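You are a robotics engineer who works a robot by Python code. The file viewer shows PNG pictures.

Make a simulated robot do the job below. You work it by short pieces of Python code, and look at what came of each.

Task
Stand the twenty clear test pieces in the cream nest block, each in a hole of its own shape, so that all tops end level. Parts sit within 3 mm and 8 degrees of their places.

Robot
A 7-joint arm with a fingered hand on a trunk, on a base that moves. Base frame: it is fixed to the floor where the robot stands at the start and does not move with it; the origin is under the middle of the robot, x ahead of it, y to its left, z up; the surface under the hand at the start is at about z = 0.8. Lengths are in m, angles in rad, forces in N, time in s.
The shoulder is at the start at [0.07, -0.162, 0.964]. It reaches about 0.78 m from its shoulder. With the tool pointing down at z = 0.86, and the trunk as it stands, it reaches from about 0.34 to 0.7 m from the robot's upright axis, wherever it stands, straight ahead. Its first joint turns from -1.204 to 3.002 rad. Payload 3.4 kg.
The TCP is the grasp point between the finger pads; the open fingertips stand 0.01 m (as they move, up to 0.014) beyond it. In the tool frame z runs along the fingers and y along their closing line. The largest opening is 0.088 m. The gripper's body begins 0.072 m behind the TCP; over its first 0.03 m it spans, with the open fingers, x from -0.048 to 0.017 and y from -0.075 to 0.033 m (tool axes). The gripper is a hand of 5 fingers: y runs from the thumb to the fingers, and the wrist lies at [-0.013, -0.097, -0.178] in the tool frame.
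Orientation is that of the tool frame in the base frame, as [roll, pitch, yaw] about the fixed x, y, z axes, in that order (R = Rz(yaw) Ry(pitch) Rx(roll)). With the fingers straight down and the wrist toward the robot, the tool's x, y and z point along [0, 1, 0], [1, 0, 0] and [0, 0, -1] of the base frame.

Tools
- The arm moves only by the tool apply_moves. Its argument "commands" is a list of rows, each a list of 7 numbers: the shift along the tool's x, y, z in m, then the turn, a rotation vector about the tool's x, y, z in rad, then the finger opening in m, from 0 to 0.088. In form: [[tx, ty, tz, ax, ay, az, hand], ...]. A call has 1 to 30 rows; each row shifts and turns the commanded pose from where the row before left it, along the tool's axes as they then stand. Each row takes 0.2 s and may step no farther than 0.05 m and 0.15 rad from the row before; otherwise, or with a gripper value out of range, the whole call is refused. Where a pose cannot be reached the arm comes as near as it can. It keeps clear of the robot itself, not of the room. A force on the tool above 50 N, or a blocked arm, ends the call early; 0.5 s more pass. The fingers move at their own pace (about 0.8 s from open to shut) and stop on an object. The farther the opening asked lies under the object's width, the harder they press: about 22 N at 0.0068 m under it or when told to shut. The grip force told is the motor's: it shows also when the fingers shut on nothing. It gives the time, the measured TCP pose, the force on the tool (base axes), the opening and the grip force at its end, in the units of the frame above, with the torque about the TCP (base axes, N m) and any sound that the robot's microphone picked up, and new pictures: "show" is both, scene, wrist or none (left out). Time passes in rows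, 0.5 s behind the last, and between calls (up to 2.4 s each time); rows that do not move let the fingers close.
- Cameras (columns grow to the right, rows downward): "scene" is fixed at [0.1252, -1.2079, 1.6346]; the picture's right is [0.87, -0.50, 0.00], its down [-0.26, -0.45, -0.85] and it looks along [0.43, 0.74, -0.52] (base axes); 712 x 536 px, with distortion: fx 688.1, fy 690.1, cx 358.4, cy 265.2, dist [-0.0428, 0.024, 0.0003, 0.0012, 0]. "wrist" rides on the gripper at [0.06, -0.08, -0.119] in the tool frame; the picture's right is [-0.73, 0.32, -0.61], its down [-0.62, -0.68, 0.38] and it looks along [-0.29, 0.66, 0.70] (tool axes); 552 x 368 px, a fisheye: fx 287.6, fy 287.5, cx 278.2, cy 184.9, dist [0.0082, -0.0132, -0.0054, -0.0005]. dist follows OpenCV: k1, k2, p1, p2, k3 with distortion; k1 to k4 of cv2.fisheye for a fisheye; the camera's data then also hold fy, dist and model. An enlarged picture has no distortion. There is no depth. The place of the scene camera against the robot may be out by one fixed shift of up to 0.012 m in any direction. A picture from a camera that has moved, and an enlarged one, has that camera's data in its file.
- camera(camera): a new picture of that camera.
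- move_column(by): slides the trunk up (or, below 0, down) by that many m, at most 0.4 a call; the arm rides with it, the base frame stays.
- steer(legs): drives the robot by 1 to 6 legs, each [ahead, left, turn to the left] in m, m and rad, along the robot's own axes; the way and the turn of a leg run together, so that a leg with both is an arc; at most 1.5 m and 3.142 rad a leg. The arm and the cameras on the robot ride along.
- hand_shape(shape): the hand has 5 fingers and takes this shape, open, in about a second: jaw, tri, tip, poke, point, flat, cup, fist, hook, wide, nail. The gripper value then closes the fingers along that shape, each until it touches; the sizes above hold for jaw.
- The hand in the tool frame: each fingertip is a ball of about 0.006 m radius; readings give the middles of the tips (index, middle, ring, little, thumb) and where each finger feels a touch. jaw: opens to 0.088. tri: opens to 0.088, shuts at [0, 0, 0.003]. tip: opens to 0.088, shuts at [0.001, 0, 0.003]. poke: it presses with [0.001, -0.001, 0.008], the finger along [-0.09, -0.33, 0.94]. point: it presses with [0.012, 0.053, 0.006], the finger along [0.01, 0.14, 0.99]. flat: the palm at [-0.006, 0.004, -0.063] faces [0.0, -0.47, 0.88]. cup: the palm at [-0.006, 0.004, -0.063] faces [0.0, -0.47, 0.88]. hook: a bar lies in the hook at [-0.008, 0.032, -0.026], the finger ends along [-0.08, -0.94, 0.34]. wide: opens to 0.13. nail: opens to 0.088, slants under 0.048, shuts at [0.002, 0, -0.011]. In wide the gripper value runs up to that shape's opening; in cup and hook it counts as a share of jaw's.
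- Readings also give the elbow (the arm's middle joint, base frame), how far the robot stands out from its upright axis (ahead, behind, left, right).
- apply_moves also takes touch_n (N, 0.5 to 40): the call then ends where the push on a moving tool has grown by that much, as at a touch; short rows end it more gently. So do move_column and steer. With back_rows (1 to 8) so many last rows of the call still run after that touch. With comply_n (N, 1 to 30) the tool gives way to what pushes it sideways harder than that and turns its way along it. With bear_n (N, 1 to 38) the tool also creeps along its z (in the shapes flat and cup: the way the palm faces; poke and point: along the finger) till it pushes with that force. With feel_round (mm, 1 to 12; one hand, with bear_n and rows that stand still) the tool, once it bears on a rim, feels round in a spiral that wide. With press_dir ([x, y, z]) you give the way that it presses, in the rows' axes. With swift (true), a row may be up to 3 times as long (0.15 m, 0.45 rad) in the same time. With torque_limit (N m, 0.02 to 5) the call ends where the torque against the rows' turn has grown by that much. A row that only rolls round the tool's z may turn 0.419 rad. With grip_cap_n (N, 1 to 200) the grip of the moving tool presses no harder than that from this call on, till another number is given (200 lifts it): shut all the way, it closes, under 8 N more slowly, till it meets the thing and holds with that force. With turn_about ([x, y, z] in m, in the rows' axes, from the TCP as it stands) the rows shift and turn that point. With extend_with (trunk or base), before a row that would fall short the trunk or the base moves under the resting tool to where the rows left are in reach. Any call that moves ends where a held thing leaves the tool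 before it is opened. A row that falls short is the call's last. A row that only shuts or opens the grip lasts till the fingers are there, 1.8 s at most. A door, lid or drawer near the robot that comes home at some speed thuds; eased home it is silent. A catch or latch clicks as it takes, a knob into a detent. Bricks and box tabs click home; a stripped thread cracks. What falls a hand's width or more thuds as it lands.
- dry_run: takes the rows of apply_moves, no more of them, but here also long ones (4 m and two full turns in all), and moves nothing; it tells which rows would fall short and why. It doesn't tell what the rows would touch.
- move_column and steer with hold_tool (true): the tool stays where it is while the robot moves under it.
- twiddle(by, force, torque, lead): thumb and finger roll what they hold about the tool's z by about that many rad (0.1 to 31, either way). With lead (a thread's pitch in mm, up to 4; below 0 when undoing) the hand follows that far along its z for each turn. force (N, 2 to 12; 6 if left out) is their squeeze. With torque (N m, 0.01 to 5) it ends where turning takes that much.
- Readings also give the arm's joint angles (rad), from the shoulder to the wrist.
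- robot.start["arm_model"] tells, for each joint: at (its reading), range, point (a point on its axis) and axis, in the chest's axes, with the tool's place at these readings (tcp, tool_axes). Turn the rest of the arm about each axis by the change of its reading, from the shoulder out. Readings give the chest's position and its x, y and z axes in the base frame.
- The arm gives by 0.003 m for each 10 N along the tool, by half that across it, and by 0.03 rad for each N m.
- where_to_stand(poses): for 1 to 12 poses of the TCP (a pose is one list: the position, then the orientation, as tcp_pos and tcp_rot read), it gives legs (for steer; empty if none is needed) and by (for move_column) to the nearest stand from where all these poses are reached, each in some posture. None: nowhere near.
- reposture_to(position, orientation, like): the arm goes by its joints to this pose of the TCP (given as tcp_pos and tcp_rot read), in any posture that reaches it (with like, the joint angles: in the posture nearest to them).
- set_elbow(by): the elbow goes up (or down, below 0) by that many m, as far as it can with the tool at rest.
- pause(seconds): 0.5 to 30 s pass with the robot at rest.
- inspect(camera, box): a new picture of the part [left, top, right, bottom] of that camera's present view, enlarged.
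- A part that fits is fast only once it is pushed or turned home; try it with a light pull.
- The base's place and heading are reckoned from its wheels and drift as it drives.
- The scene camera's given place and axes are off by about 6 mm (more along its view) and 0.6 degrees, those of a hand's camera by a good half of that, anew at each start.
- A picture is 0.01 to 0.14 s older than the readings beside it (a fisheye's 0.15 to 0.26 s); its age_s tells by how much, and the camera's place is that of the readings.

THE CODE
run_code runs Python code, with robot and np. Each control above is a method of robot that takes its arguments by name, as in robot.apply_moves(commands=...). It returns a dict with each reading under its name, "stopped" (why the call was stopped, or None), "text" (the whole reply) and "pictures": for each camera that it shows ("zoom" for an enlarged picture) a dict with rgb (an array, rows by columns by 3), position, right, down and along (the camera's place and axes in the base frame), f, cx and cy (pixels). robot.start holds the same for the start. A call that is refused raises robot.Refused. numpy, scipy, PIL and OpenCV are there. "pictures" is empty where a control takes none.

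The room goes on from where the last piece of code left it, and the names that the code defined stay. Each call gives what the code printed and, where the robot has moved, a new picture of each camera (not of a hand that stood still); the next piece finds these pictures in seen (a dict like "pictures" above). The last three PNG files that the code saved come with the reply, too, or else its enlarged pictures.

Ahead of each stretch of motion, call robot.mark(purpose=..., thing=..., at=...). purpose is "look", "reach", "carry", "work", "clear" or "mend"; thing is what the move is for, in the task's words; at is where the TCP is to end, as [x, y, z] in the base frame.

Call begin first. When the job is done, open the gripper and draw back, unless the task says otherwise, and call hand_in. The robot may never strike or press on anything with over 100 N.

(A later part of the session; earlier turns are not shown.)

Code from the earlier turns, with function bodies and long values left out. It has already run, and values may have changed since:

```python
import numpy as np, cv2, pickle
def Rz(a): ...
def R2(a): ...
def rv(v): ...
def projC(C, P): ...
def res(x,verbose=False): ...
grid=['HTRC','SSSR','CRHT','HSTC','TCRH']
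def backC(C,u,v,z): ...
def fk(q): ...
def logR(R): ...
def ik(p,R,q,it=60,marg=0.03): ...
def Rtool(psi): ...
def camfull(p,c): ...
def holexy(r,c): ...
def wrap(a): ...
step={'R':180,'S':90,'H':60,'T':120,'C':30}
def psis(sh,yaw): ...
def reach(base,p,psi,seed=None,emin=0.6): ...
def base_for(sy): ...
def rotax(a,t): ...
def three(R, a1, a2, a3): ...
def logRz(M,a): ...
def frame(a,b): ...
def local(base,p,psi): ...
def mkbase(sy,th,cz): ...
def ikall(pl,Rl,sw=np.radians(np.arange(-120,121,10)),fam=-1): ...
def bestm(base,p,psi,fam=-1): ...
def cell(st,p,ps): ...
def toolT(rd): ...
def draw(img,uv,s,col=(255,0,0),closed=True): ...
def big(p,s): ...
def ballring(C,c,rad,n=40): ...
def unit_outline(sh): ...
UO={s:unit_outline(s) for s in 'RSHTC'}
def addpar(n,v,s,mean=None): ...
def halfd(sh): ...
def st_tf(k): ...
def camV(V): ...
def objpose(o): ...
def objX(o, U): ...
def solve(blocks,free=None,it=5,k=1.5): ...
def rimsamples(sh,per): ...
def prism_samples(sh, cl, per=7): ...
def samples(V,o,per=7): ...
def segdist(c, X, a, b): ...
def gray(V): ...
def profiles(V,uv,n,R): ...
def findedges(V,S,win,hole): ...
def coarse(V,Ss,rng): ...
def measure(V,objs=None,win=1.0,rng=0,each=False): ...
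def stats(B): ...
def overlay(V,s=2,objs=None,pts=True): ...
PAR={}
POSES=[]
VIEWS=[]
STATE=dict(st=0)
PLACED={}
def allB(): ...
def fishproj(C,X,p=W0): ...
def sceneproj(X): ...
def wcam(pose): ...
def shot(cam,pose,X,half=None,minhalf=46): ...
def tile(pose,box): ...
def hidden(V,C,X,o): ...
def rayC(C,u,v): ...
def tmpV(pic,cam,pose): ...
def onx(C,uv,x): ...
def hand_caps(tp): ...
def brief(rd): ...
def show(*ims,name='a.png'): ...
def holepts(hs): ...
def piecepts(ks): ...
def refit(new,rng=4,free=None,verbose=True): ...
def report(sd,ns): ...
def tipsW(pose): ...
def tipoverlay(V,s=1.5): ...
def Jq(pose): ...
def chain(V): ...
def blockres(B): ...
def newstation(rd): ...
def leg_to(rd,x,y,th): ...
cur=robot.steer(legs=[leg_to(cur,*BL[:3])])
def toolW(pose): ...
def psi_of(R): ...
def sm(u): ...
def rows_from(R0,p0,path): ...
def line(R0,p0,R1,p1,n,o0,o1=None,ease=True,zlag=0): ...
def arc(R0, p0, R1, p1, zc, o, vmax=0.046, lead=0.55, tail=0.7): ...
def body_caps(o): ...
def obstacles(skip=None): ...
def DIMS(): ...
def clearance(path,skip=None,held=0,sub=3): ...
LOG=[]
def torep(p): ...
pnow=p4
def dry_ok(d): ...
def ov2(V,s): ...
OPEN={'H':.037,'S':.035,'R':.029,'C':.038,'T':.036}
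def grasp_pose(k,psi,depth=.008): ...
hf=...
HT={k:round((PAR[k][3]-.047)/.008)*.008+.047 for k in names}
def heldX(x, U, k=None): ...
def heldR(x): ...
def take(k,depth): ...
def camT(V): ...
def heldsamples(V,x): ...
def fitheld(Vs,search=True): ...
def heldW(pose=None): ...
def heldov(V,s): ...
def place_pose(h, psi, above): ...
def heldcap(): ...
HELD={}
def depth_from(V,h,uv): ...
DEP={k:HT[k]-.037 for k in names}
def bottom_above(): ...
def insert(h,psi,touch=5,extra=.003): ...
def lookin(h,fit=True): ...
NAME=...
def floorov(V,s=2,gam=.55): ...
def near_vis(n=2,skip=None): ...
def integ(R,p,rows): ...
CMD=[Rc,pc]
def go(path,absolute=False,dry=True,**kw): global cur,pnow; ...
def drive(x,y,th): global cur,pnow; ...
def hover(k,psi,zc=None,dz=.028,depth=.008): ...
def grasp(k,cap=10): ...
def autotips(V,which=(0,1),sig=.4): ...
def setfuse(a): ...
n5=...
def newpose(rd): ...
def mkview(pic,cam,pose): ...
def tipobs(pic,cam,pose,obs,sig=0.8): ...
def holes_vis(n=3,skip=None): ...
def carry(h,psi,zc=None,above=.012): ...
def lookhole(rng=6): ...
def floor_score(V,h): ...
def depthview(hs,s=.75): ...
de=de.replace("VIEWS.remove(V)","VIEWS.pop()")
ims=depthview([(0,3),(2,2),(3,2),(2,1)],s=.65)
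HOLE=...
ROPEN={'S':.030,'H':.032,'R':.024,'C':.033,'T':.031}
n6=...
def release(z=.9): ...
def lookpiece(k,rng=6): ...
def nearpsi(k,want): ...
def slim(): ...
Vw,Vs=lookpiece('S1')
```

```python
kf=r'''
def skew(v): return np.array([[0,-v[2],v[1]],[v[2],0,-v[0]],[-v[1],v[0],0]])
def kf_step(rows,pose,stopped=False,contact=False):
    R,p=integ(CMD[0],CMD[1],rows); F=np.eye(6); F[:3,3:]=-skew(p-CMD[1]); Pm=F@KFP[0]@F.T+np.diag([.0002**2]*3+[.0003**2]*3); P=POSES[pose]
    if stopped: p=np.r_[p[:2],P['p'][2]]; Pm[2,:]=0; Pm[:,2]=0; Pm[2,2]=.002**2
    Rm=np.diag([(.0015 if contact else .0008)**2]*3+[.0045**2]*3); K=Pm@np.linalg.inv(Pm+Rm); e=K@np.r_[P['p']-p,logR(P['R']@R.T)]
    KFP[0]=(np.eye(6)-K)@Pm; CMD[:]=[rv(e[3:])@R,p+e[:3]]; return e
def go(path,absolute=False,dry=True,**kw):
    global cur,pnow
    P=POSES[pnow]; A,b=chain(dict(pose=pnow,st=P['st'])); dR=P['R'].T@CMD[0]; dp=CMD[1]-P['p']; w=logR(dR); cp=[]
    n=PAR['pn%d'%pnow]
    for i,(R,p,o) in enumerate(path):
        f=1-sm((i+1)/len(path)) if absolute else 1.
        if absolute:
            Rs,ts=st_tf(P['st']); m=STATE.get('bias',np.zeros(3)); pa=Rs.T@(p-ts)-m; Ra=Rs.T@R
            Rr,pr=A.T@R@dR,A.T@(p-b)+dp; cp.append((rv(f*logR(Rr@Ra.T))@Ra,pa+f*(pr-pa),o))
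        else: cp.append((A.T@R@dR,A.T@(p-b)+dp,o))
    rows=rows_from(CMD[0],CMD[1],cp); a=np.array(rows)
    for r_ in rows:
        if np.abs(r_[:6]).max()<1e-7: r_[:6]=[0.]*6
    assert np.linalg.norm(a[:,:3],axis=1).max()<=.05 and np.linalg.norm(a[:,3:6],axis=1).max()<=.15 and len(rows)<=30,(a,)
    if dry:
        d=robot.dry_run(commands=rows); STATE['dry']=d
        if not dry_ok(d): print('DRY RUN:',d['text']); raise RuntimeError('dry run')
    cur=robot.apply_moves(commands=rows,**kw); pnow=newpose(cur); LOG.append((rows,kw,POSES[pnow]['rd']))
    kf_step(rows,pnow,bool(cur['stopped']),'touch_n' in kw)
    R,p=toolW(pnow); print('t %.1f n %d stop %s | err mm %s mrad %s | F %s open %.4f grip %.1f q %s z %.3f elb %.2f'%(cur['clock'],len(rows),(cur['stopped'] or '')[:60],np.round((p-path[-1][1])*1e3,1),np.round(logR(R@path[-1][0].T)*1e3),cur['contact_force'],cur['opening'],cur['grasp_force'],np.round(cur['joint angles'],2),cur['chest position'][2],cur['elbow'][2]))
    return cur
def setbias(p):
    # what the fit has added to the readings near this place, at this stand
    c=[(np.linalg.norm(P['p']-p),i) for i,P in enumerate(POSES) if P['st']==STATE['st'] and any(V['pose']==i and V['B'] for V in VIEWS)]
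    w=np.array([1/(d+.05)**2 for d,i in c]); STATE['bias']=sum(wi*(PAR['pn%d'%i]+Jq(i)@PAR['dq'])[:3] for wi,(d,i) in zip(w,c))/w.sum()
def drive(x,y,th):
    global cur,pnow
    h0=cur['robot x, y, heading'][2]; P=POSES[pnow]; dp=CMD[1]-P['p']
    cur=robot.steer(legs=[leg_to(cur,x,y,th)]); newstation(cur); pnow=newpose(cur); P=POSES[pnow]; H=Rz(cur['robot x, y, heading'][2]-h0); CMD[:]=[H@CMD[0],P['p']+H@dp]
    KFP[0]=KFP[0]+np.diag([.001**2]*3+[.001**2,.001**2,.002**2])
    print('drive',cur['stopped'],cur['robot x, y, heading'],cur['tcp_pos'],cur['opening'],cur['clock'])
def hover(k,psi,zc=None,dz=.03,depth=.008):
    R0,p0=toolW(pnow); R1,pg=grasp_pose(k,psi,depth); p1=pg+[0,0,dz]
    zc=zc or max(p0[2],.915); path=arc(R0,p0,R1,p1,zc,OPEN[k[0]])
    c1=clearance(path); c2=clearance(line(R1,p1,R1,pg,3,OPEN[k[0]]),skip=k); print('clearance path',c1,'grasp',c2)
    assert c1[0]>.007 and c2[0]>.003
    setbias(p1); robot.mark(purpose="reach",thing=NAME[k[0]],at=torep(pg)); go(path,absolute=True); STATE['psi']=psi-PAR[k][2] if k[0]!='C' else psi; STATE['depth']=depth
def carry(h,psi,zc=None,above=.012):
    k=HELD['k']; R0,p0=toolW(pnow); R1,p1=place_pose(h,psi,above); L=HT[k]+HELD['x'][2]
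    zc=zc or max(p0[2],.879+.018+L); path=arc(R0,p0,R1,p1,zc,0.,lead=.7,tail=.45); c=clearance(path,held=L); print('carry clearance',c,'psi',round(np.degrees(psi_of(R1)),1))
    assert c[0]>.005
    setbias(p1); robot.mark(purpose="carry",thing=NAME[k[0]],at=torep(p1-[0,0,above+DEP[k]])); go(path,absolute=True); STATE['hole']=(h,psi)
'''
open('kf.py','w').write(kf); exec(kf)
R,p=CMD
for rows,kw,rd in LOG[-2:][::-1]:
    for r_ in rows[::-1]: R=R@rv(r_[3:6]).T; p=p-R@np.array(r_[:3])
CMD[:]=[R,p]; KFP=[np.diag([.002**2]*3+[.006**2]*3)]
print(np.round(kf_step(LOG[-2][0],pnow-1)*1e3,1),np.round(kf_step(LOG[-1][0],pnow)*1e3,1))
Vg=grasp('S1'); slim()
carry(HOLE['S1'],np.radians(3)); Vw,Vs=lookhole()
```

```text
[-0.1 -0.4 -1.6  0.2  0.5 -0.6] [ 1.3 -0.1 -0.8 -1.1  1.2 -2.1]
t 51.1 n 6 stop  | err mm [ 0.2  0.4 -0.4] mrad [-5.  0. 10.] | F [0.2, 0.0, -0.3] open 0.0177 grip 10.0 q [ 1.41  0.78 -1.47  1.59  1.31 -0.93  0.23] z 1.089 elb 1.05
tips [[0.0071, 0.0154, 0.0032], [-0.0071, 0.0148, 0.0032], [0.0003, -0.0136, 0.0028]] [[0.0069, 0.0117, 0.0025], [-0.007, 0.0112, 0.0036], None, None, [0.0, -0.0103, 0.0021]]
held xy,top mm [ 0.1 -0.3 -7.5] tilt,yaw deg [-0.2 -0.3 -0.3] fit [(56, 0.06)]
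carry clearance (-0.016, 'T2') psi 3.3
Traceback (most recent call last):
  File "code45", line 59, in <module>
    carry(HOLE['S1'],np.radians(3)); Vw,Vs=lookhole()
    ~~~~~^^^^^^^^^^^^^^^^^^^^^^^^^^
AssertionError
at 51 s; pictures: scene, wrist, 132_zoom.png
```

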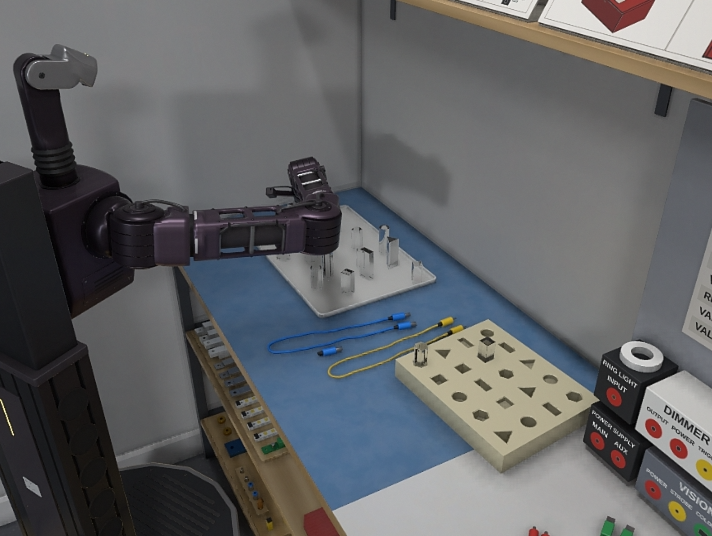

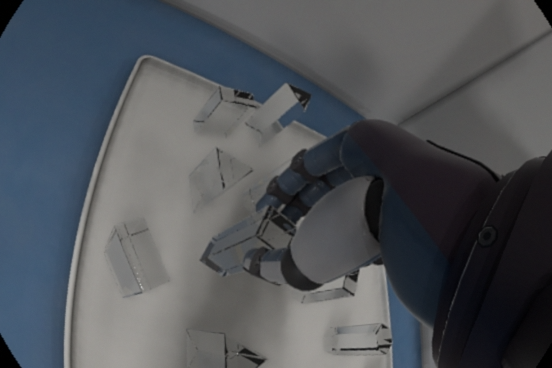

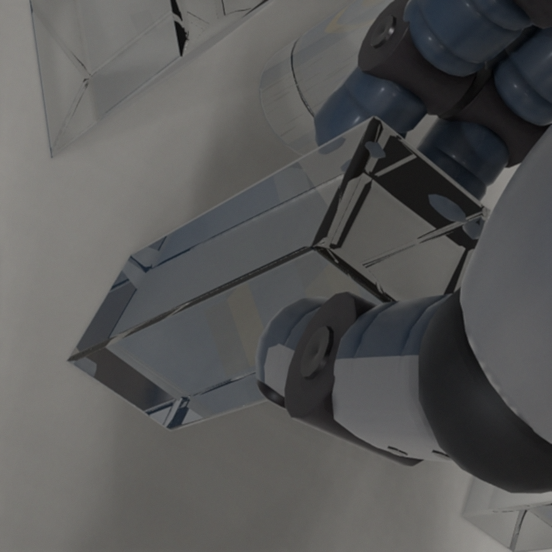

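```python
pd=r'''
def polydist(pts,poly):
    a=poly;b=np.roll(poly,-1,0);d=b-a; w=pts[:,None]-a
    t=np.clip((w*d).sum(2)/(d*d).sum(1),0,1); D=np.linalg.norm(w-t[...,None]*d,axis=2).min(1)
    cr=d[:,0]*w[...,1]-d[:,1]*w[...,0]; return np.where((cr>0).all(1)|(cr<0).all(1),D,-D)
'''
open('pd.py','w').write(pd); exec(pd)
carry(HOLE['S1'],np.radians(3)); Vw,Vs=lookhole()
```

```text
carry clearance (0.0141, 'H4') psi 3.3
t 56.6 n 22 stop  | err mm [-0.2  1.9 -1.2] mrad [ 4. -1.  3.] | F [-0.7, -0.2, 0.2] open 0.0165 grip 10.1 q [ 1.48  1.81 -1.48  1.24  1.69 -0.94 -0.17] z 1.086 elb 1.09
shifts [(array([-2.2, -1.1]), np.float64(6.4)), (array([-1.7, -0.8]), np.float64(7.3)), (array([-2.2, -0.9]), np.float64(5.8)), (array([-2.3, -1.1]), np.float64(6.7))]
[(40, 0.031), (40, 0.02), (25, 0.062), (70, 0.018)]
held xy,top mm [ 0.4 -0.6 -9.5] tilt,yaw deg [-0.3  0.7 -1. ] fit [(57, 0.12), (60, 0.25)]
to do mm [ 0.5  0.1 -9.5] deg [-1.2  0.1  0.7] pn [ 0.1 -1.5  0.4 -0.3 -0.4 -0.9]
at 57 s; pictures: scene, wrist, a.png
```

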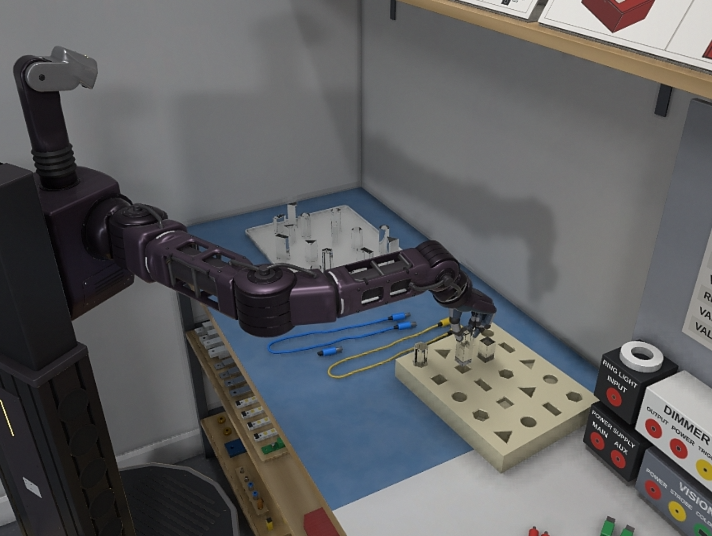

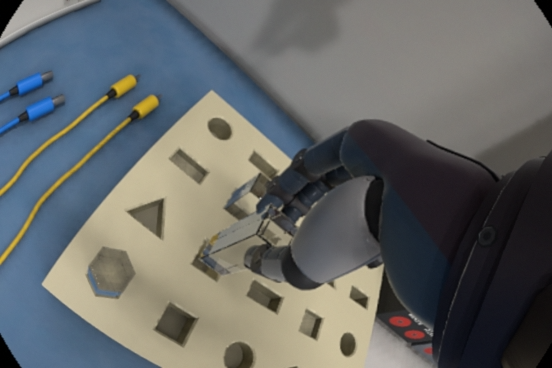

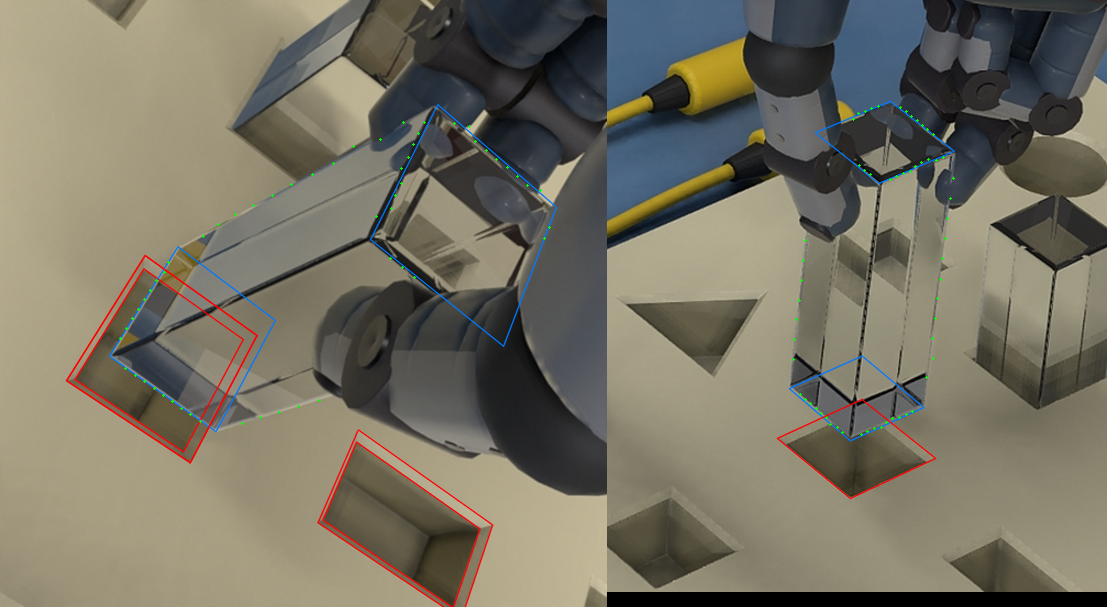

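```python
def seat(tol=.0025):
    insert(*STATE['hole']); k=HELD['k']; ok=abs(bottom_above()+DEP[k])<tol
    if not ok:
        Vw,Vs=lookin(STATE['hole'][0]); show(heldov(Vw,1.1),heldov(Vs,1.1)[:,140:640]); raise RuntimeError('not seated')
seat(); release()
hover('T3',nearpsi('T3',0)); Vw,Vs=lookpiece('T3')
```

```text
correction mm [ 0.5  0.1 -9.5] deg [-1.2  0.1  0.7]
clearance (0.014, 'S2')
t 59.6 n 11 stop stopped in row 11: the force on the tool changed by as much  | err mm [-0.3  0.2  3.4] mrad [-1.  1.  1.] | F [-2.2, -1.2, 3.1] open 0.0185 grip 10.2 q [ 1.44  1.79 -1.63  1.23  1.77 -0.77 -0.21] z 1.086 elb 1.09
bottom mm -33.6 wanted -34.0
release clearance (0.0047, 'S2')
t 61.3 n 3 stop  | err mm [0.5 1.1 0.4] mrad [ 1. -2.  1.] | F [0.1, 0.8, 0.1] open 0.0296 grip 0.0 q [ 1.44  1.8  -1.52  1.25  1.71 -0.88 -0.18] z 1.085 elb 1.09
clearance path (0.0143, 'T3') grasp (0.0253, 'H4')
t 65.9 n 17 stop  | err mm [-1.1 -0.9 -0.2] mrad [-0. -0. -2.] | F [0.8, 0.2, 0.4] open 0.0357 grip 0.1 q [ 1.93  0.72 -2.14  1.92  1.04 -1.26  1.82] z 1.084 elb 1.16
tips [(0, [-0.7, -0.6], 34), (1, [-0.1, 0.0], 32)]
shifts [(array([-0.9,  1.8]), np.float64(4.9)), (array([-0.7,  1.4]), np.float64(5.0)), (array([-0.5,  1.5]), np.float64(4.9))]
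[(48, 0.084), (60, 0.023), (92, 0.062)]
T3 in tool mm [ 0.8 -1.1 23.1] pn [ 1.  -0.   0.7  1.2  0.7  0.1]
at 66 s; pictures: scene, wrist, a.png
```

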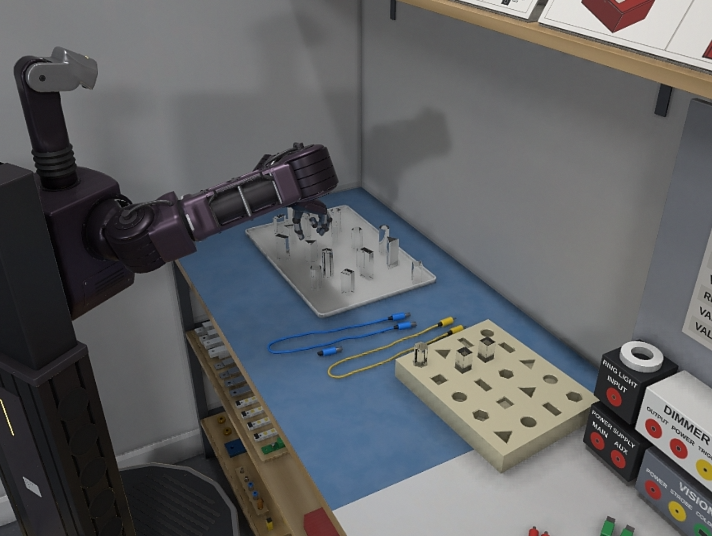

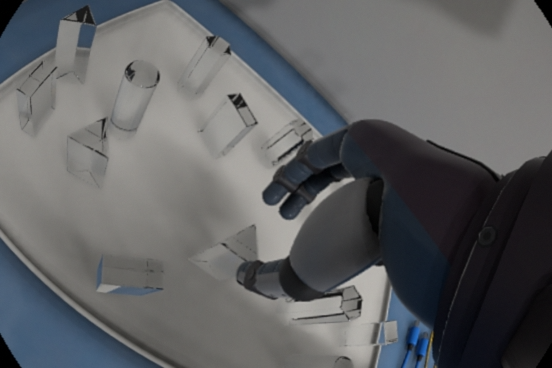

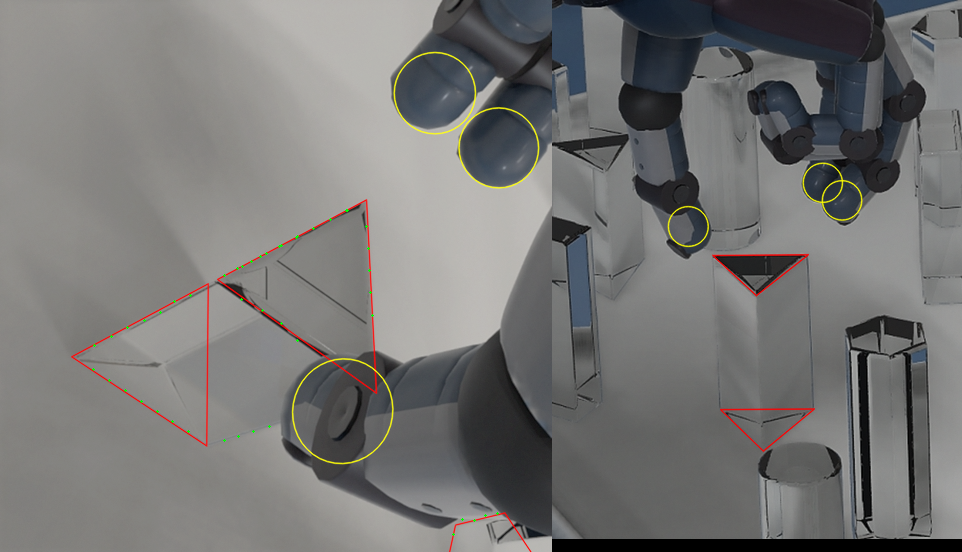

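```python
Vg=grasp('T3'); slim(); Vs=shot('s',pnow,np.vstack(heldW()+[tipsW(pnow)]),minhalf=32); show(heldov(Vg,1.1),heldov(Vs,1.1)[:,140:640])
```

```text
t 68.6 n 6 stop  | err mm [-1.  -0.7 -1.6] mrad [-7.  3. -1.] | F [0.5, -0.2, 1.1] open 0.0142 grip 0.9 q [ 1.85  0.7  -2.15  1.9   0.97 -1.24  1.86] z 1.084 elb 1.14
tips [[0.0084, 0.0166, 0.0033], [-0.0073, 0.0097, 0.0046], [-0.0005, -0.0165, 0.0028]] [None, [-0.0024, 0.0058, 0.004], None, None, [-0.0005, -0.01, 0.0029]]
held xy,top mm [ 0.5 -0.  -8. ] tilt,yaw deg [-0.8  0.3 -0.9] fit [(49, 0.07)]
at 69 s; pictures: scene, wrist, a.png
```

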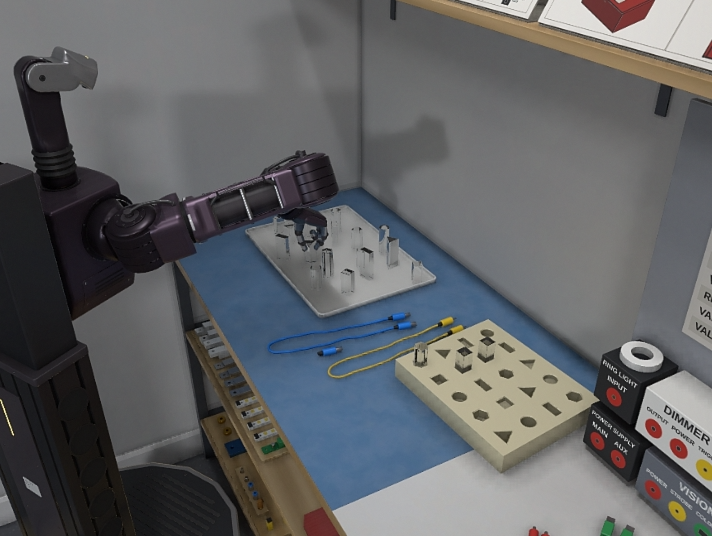

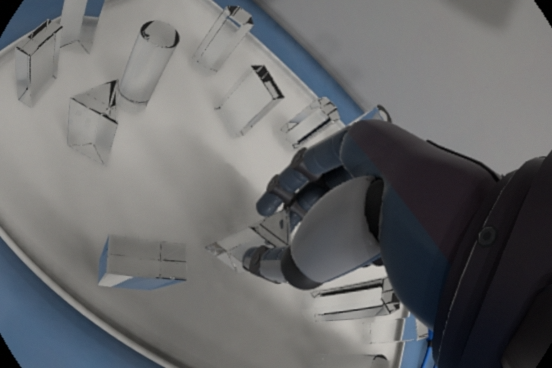

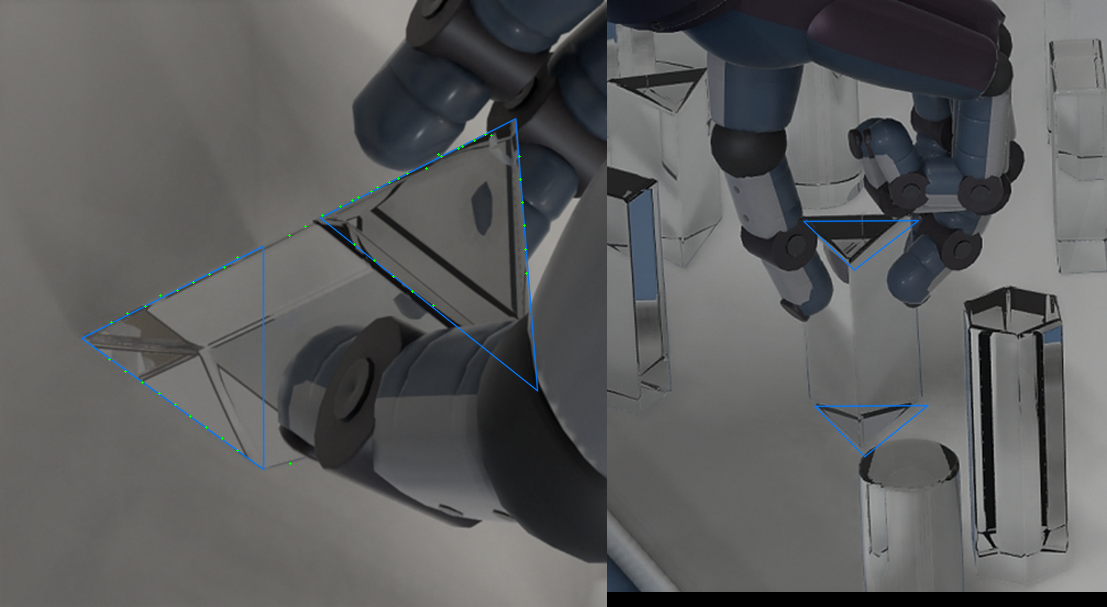

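```python
R0,p0=toolW(pnow); go([(R0,p0,0.)]*3,dry=False); print([cur['fingertips'][i] for i in (0,1,4)],cur.get('touch'))
Vg=shot('w',pnow,np.vstack(heldW()+[tipsW(pnow)[[0,1,4]]])); fitheld([Vg]); Vs=shot('s',pnow,np.vstack(heldW()+[tipsW(pnow)]),minhalf=32); show(heldov(Vg,1.1),heldov(Vs,1.1)[:,140:640])
```

```text
t 69.7 n 3 stop  | err mm [-0.   0.  -0.3] mrad [-0.  0.  0.] | F [-0.1, 0.3, -0.7] open 0.0133 grip 7.0 q [ 1.85  0.7  -2.15  1.9   0.97 -1.24  1.86] z 1.084 elb 1.14
[[0.0067, 0.0154, 0.0031], [-0.0078, 0.0088, 0.003], [0.0016, -0.0128, 0.002]] [[0.0041, 0.0125, 0.003], [-0.0044, 0.0058, 0.0044], None, None, [0.0015, -0.0082, 0.0022]]
held xy,top mm [ 1.2 -0.  -9.8] tilt,yaw deg [0.7 3.7 3.1] fit [(40, 0.25)]
at 70 s; pictures: scene, wrist, a.png
```

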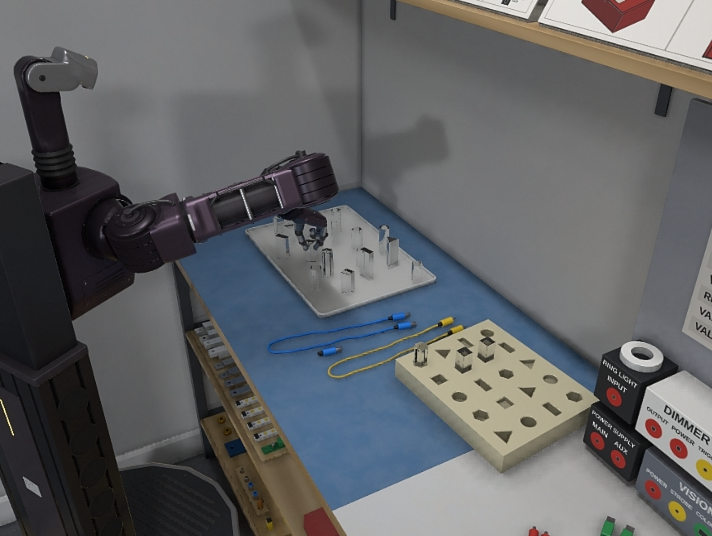

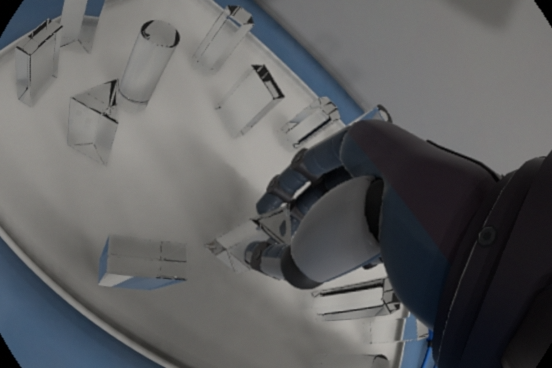

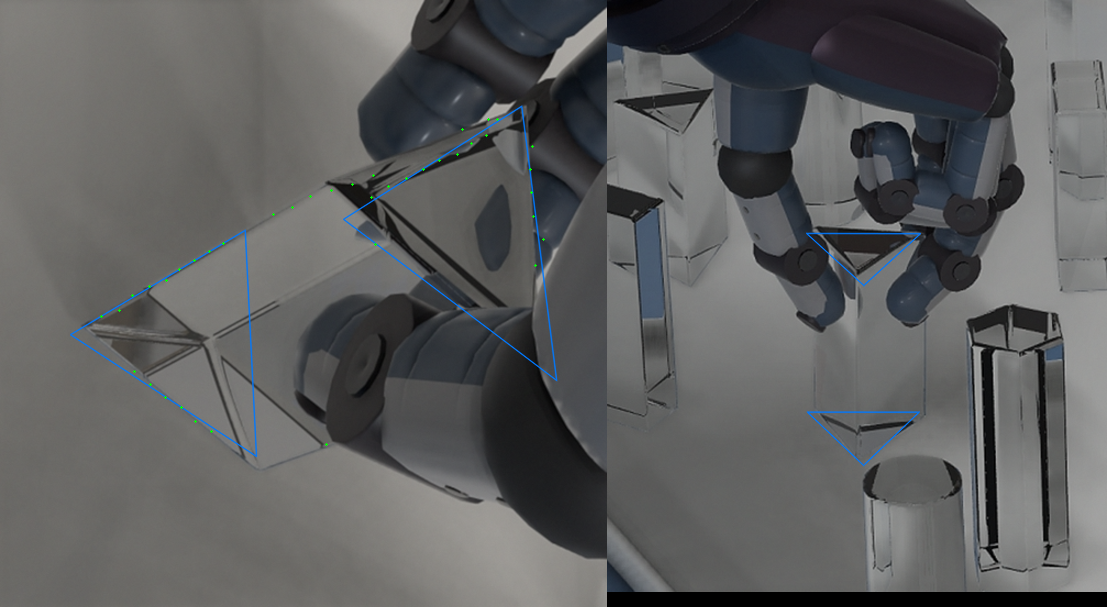

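```python
src=hf[hf.index('def fitheld'):hf.index('def heldW')]
src=src.replace('def fitheld(Vs,search=True):','def fitheld(Vs,search=True,wide=1.):').replace('sig=HSIG.copy()','sig=HSIG*np.array([wide,wide*1.3,1+(wide-1)*.4,wide,wide,wide*1.3])').replace('size=(12000,6)','size=(int(20000*wide),6)').replace('for f in (.3,.15,.07):','for f in (.3,.2,.12,.07,.04):').replace('[:40]]','[:80]]').replace('np.repeat(D,100,0)','np.repeat(D,50,0)')
open('fh2.py','w').write(src); exec(src)
HELD['x']=np.array([.001,.002,-.008,0,0,0.]); HELD['x0']=HELD['x'].copy()
fitheld([Vg,Vs],wide=2); HELD['x0']=HELD['x'].copy(); fitheld([Vg,Vs]); show(heldov(Vg,1.1),heldov(Vs,1.1)[:,140:640])
```

```text
held xy,top mm [  2.2   0.6 -10.1] tilt,yaw deg [ 1.5 -0.1 -4.5] fit [(43, 0.09), (42, 0.31)]
held xy,top mm [  2.3   0.4 -10.3] tilt,yaw deg [ 1.4 -0.1 -4.7] fit [(44, 0.07), (42, 0.36)]
at 70 s; pictures: a.png
```

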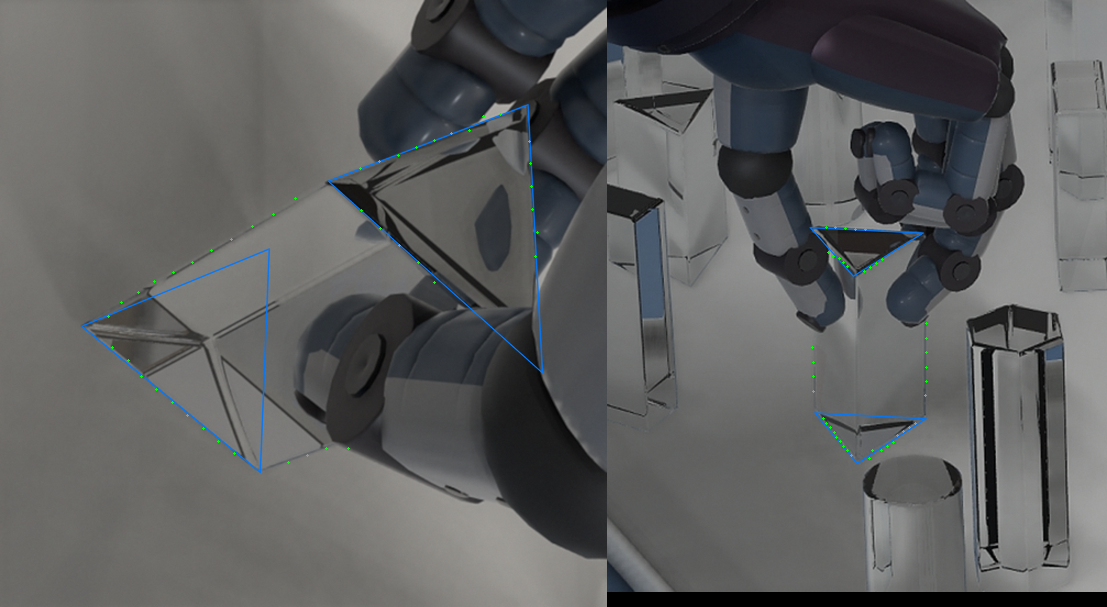

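```python
src=n5[n5.index('def lookhole'):].replace('def lookhole(rng=6):','def lookhole(rng=6,wide=1.5):').replace('fitheld([Vw,Vs]);','fitheld([Vw,Vs],wide=wide); HELD["x0"]=HELD["x"].copy();')
open('lh2.py','w').write(src); exec(src)
carry(HOLE['T3'],np.radians(3)); print([cur['fingertips'][i] for i in (0,1,4)],cur.get('touch')); Vw,Vs=lookhole(wide=2)
```

```text
carry clearance (0.0128, 'H4') psi 7.7
t 74.7 n 19 stop  | err mm [0.3 0.5 1. ] mrad [6. 3. 1.] | F [-0.4, -0.1, -0.9] open 0.0110 grip 6.6 q [ 2.22  1.88 -1.99  1.46  1.4  -1.09 -0.06] z 1.085 elb 1.04
[[0.0081, 0.0149, 0.003], [-0.0082, 0.0071, 0.0044], [-0.0006, -0.0128, 0.0029]] [[0.0033, 0.0115, 0.0031], [-0.0054, 0.0052, 0.0041], None, None, [0.0, -0.0085, 0.0027]]
shifts [(array([ 0. , -0.9]), np.float64(6.4)), (array([ 0.2, -0.2]), np.float64(7.7)), (array([-0.1, -1. ]), np.float64(6.3)), (array([ 0.5, -0.4]), np.float64(7.3))]
[(17, 0.026), (83, 0.016), (39, 0.022), (89, 0.015)]
held xy,top mm [  2.   -0.1 -11.3] tilt,yaw deg [ 1.1  2.2 -2.3] fit [(42, 0.11), (48, 0.17)]
to do mm [-0.   0.6 -9. ] deg [-2.8 -0.1 -2.5] pn [-0.  -0.6 -0.6  0.1 -0.3  0.2]
at 75 s; pictures: scene, wrist, a.png
```

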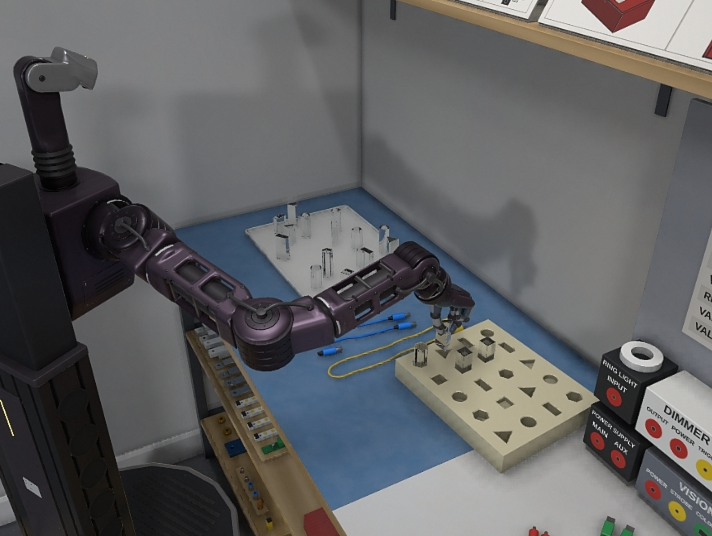

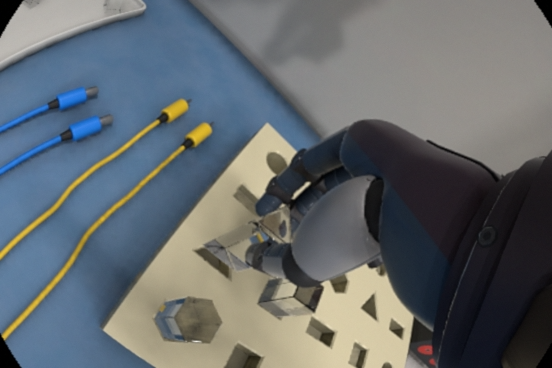

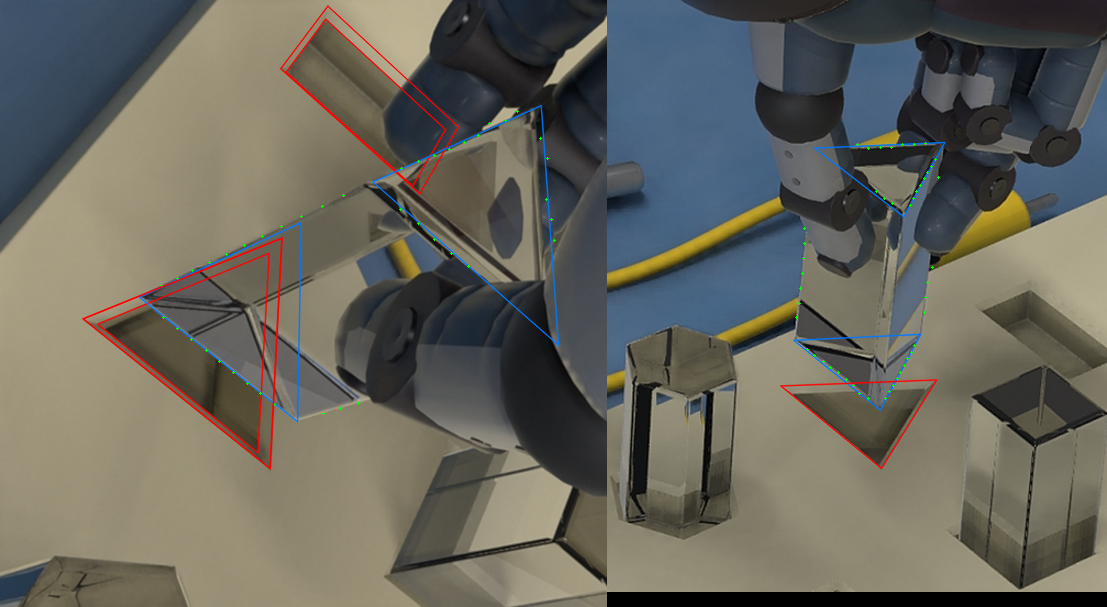

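```python
seat(tol=.003); release()
k='R1'; psi=nearpsi(k,104)
for dp_ in (.008,.006,.004):
    R1,pg=grasp_pose(k,psi,dp_); print(dp_,clearance(line(R1,pg+[0,0,.03],R1,pg,3,OPEN['R']),skip=k))
V=shot('s',pnow,holepts([(0,0),(0,1),(1,1),(1,2)])+[0,0,.02],minhalf=40)
def placedov(V,s=1.3):
    im=big(V['pic'],s); C=camV(V)
    for k,h in PLACED.items():
        O=UO[k[0]]; X=objX(h,np.c_[O,np.zeros(len(O))]); X[:,:2]=objpose(h)[1]+(O*halfd(k[0]))@R2(objpose(h)[2]).T; X[:,2]=PAR['blk'][3]+.037; draw(im,projC(C,X),s,(255,0,0))
    return im
show(placedov(V))
```

```text
correction mm [-0.   0.6 -9. ] deg [-2.8 -0.1 -2.5]
clearance (0.0172, 'S1')
t 76.9 n 7 stop stopped in row 7: the force on the tool changed by as much a | err mm [-0.5  1.3  4.7] mrad [-5. -4. -1.] | F [-1.0, -1.3, 0.1] open 0.0120 grip 9.3 q [ 2.17  1.89 -2.06  1.51  1.3  -0.98  0.06] z 1.085 elb 1.03
bottom mm -16.3 wanted -18.0
release clearance (0.0105, 'H3')
t 78.8 n 3 stop  | err mm [ 0.2 -1.7  0.7] mrad [ 1. -0.  0.] | F [-0.4, 1.0, 0.0] open 0.0319 grip 0.1 q [ 2.17  1.88 -1.96  1.52  1.31 -1.08  0.05] z 1.085 elb 1.04
0.008 (0.0052, 'T1')
0.006 (0.0061, 'T1')
0.004 (0.0072, 'T1')
at 79 s; pictures: scene, wrist, a.png
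```

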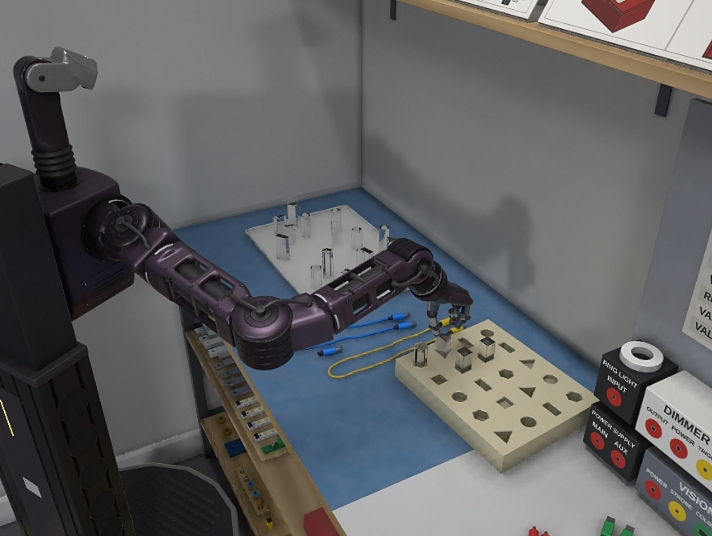

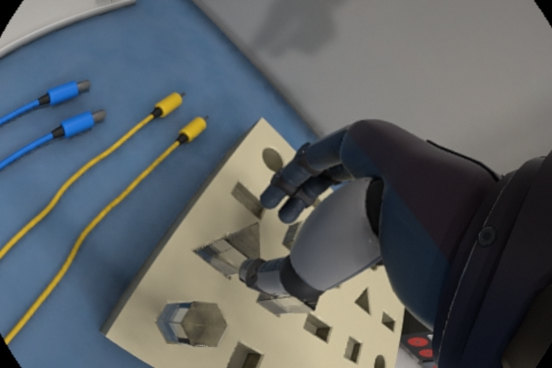

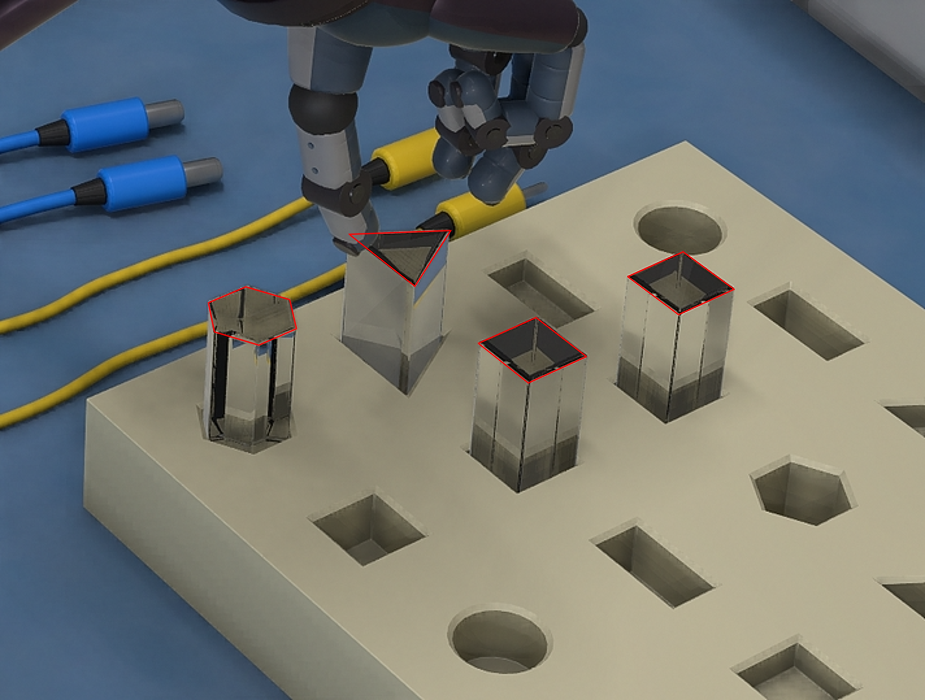

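```python
hover('R1',nearpsi('R1',104),depth=.006); Vw,Vs=lookpiece('R1'); print(cur['fingertips'])
```

```text
clearance path (0.0177, 'R1') grasp (0.0061, 'T1')
t 84.1 n 21 stop  | err mm [1.2 0.7 0.3] mrad [ 3.  1. -3.] | F [0.2, -0.2, 0.3] open 0.0255 grip 0.0 q [ 1.59  0.34 -1.75  0.91  2.21 -1.01 -0.96] z 1.083 elb 1.09
tips [(0, [0.6, -0.1], 34), (1, [0.7, -0.4], 34)]
shifts [(array([ 1.1, -1.1]), np.float64(5.9)), (array([ 1.6, -1.3]), np.float64(5.3))]
[(50, 0.039), (61, 0.041)]
R1 in tool mm [ 1.2  1.5 23.7] pn [-0.1 -1.2 -0.4 -0.6 -0.1 -1.6]
[[0.0079, 0.0205, 0.004], [-0.0071, 0.0208, 0.0041], [-0.0215, -0.0064, -0.0466], [-0.0299, -0.007, -0.0521], [-0.0002, -0.0211, 0.0029]]
at 84 s; pictures: scene, wrist, a.png
```

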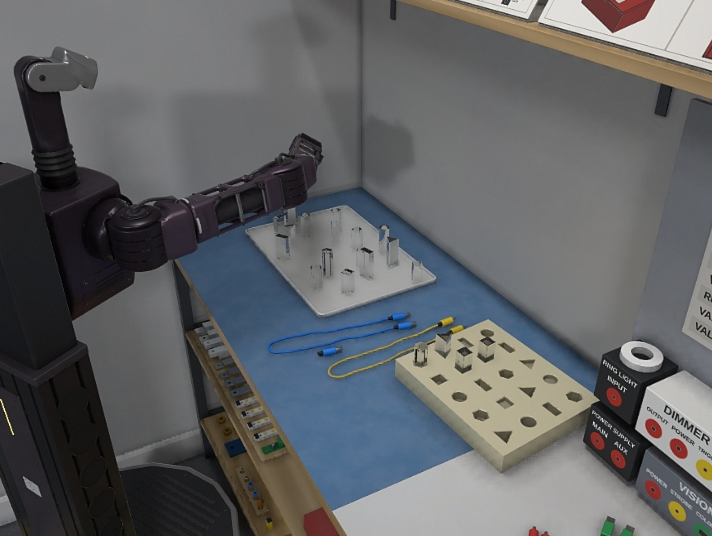

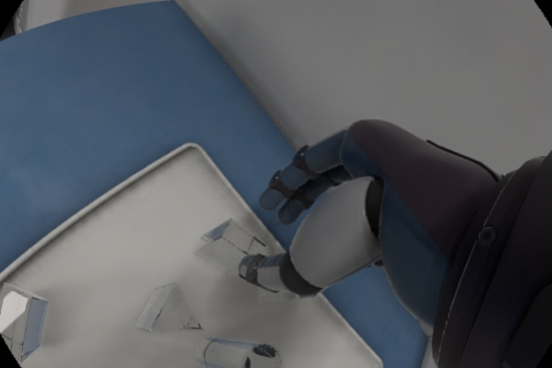

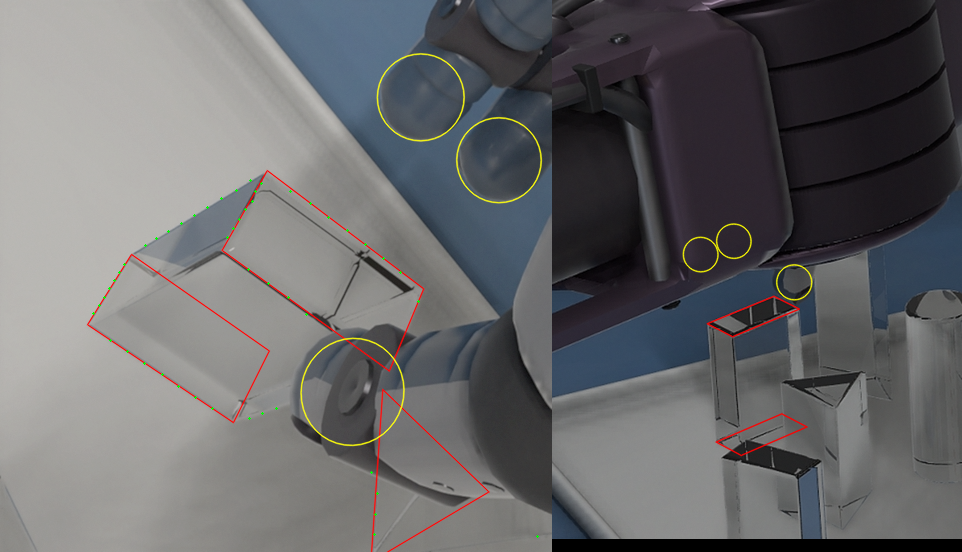

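```python
g3=r'''
def grasp(k,cap=10):
    psi=STATE['psi']+(PAR[k][2] if k[0]!='C' else 0); R1,pg=grasp_pose(k,psi,STATE['depth']); R0,p0=toolW(pnow); o=OPEN[k[0]]
    assert np.linalg.norm((pg-p0)[:2])<.005
    go(line(R0,p0,R1,pg,4,o,zlag=1)+[(R1,pg,o),(R1,pg,0.)]+([(R1,pg,0.)]*3 if k[0]=='T' else []),grip_cap_n=cap); print('tips',[cur['fingertips'][i] for i in (0,1,4)],cur.get('touch'))
    take(k,STATE['depth']); POSES[pnow]['standing'].pop(k,None); POSES[pnow]['pieces'].remove(k); HELD['x'][1]=HELD['x0'][1]=.0003
    V=shot('w',pnow,np.vstack(heldW()+[tipsW(pnow)[[0,1,4]]])); fitheld([V],wide=2 if k[0]=='T' else 1.3); HELD['x0']=HELD['x'].copy(); slim()
    t=cur.get('touch'); show(heldov(V,.8))
    assert cur['grasp_force']>5 and t and all(t[i] is not None for i in (0,1,4)),'grip not complete'
    return V
'''
open('g3.py','w').write(g3); exec(g3)
Vg=grasp('R1'); carry(HOLE['R1'],np.radians(3)); Vw,Vs=lookhole()
```

```text
t 86.5 n 6 stop  | err mm [0.3 1.3 0.5] mrad [1. 0. 1.] | F [-0.3, 0.7, -0.2] open 0.0093 grip 9.8 q [ 1.53  0.32 -1.74  0.88  2.19 -0.98 -0.99] z 1.083 elb 1.07
tips [[0.008, 0.0093, 0.0044], [-0.0068, 0.0106, 0.0032], [0.0002, -0.0131, 0.0017]] [[0.0071, 0.0055, 0.0041], [-0.0082, 0.007, 0.0028], None, None, [0.0, -0.0079, 0.0023]]
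held xy,top mm [-0.2 -2.9 -5.7] tilt,yaw deg [-1.8  0.3  7. ] fit [(49, 0.02)]
carry clearance (0.0165, 'T1') psi -4.0
t 92.4 n 24 stop  | err mm [0.9 1.9 0.5] mrad [ 1.  3. -0.] | F [-0.4, 0.1, 0.6] open 0.0076 grip 10.2 q [ 1.97  1.61 -1.98  1.23  1.43 -0.96  0.21] z 1.084 elb 1.08
shifts [(array([-0.1, -1.5]), np.float64(8.7)), (array([ 0. , -1.3]), np.float64(7.7)), (array([ 0. , -1.2]), np.float64(8.1)), (array([-0.1, -1.2]), np.float64(7.3))]
[(25, 0.017), (27, 0.03), (54, 0.019), (110, 0.025)]
held xy,top mm [-0.5 -2.2 -6.9] tilt,yaw deg [ 1.4 -3.   7.9] fit [(50, 0.11), (58, 0.32)]
to do mm [-0.5 -0.8 -9. ] deg [ 3.  -3.6 -0.9] pn [-0.8 -0.6 -0.4 -0.2  0.3  0.6]
at 92 s; pictures: scene, wrist, a.png
```

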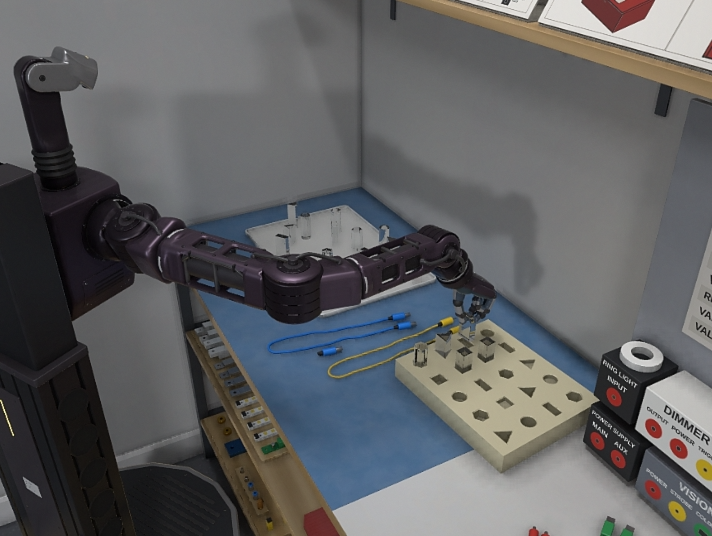

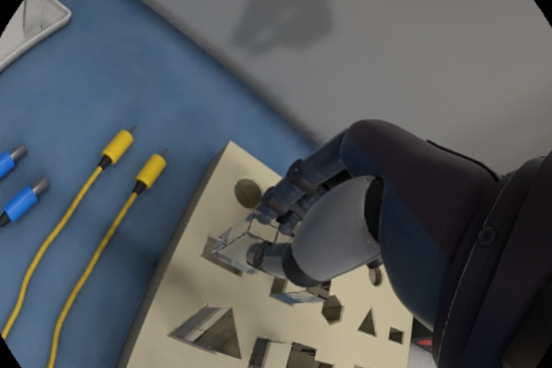

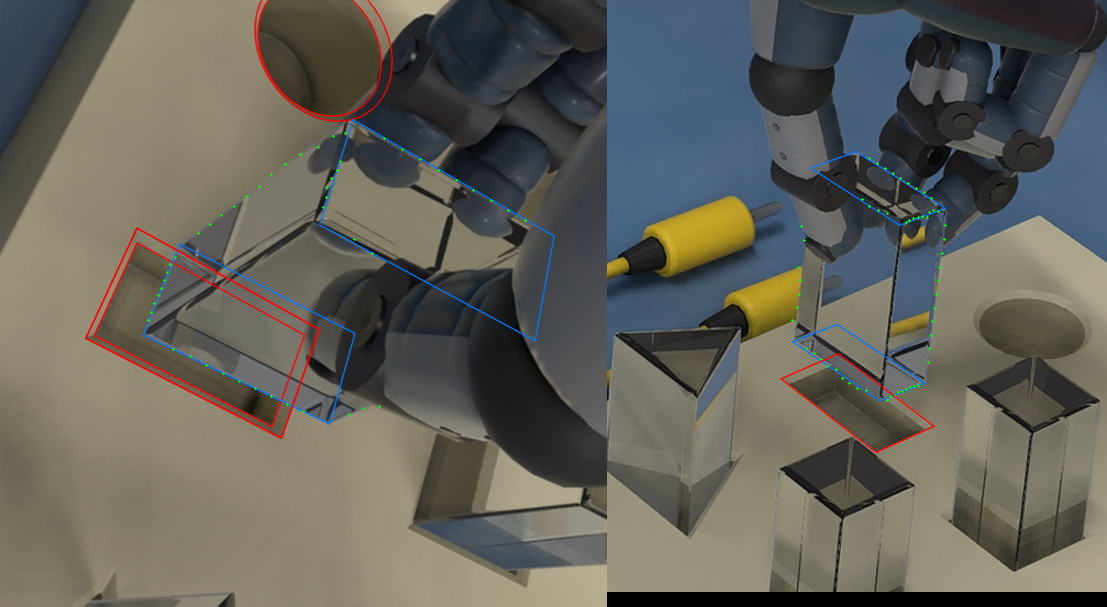

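```python
seat(); release()
hover('C1',np.radians(30)); Vw,Vs=lookpiece('C1')
```

```text
correction mm [-0.5 -0.8 -9. ] deg [ 3.  -3.6 -0.9]
clearance (0.0163, 'S2')
t 94.0 n 6 stop stopped in row 5: the force on the tool changed by as much a | err mm [-0.1 -1.1 10.9] mrad [ 1. -0. -3.] | F [-0.8, 0.3, 0.2] open 0.0075 grip 9.9 q [ 1.94  1.66 -2.    1.25  1.46 -0.84  0.24] z 1.084 elb 1.08
bottom mm -2.1 wanted -10.0
Traceback (most recent call last):
  File "code55", line 2, in <module>
    seat(); release()
    ~~~~^^
  File "code47", line 5, in seat
    Vw,Vs=lookin(STATE['hole'][0]); show(heldov(Vw,1.1),heldov(Vs,1.1)[:,140:640]); raise RuntimeError('not seated')
                                                                                    ^^^^^^^^^^^^^^^^^^^^^^^^^^^^^^^^
RuntimeError: not seated
at 94 s; pictures: scene, wrist, a.png
```

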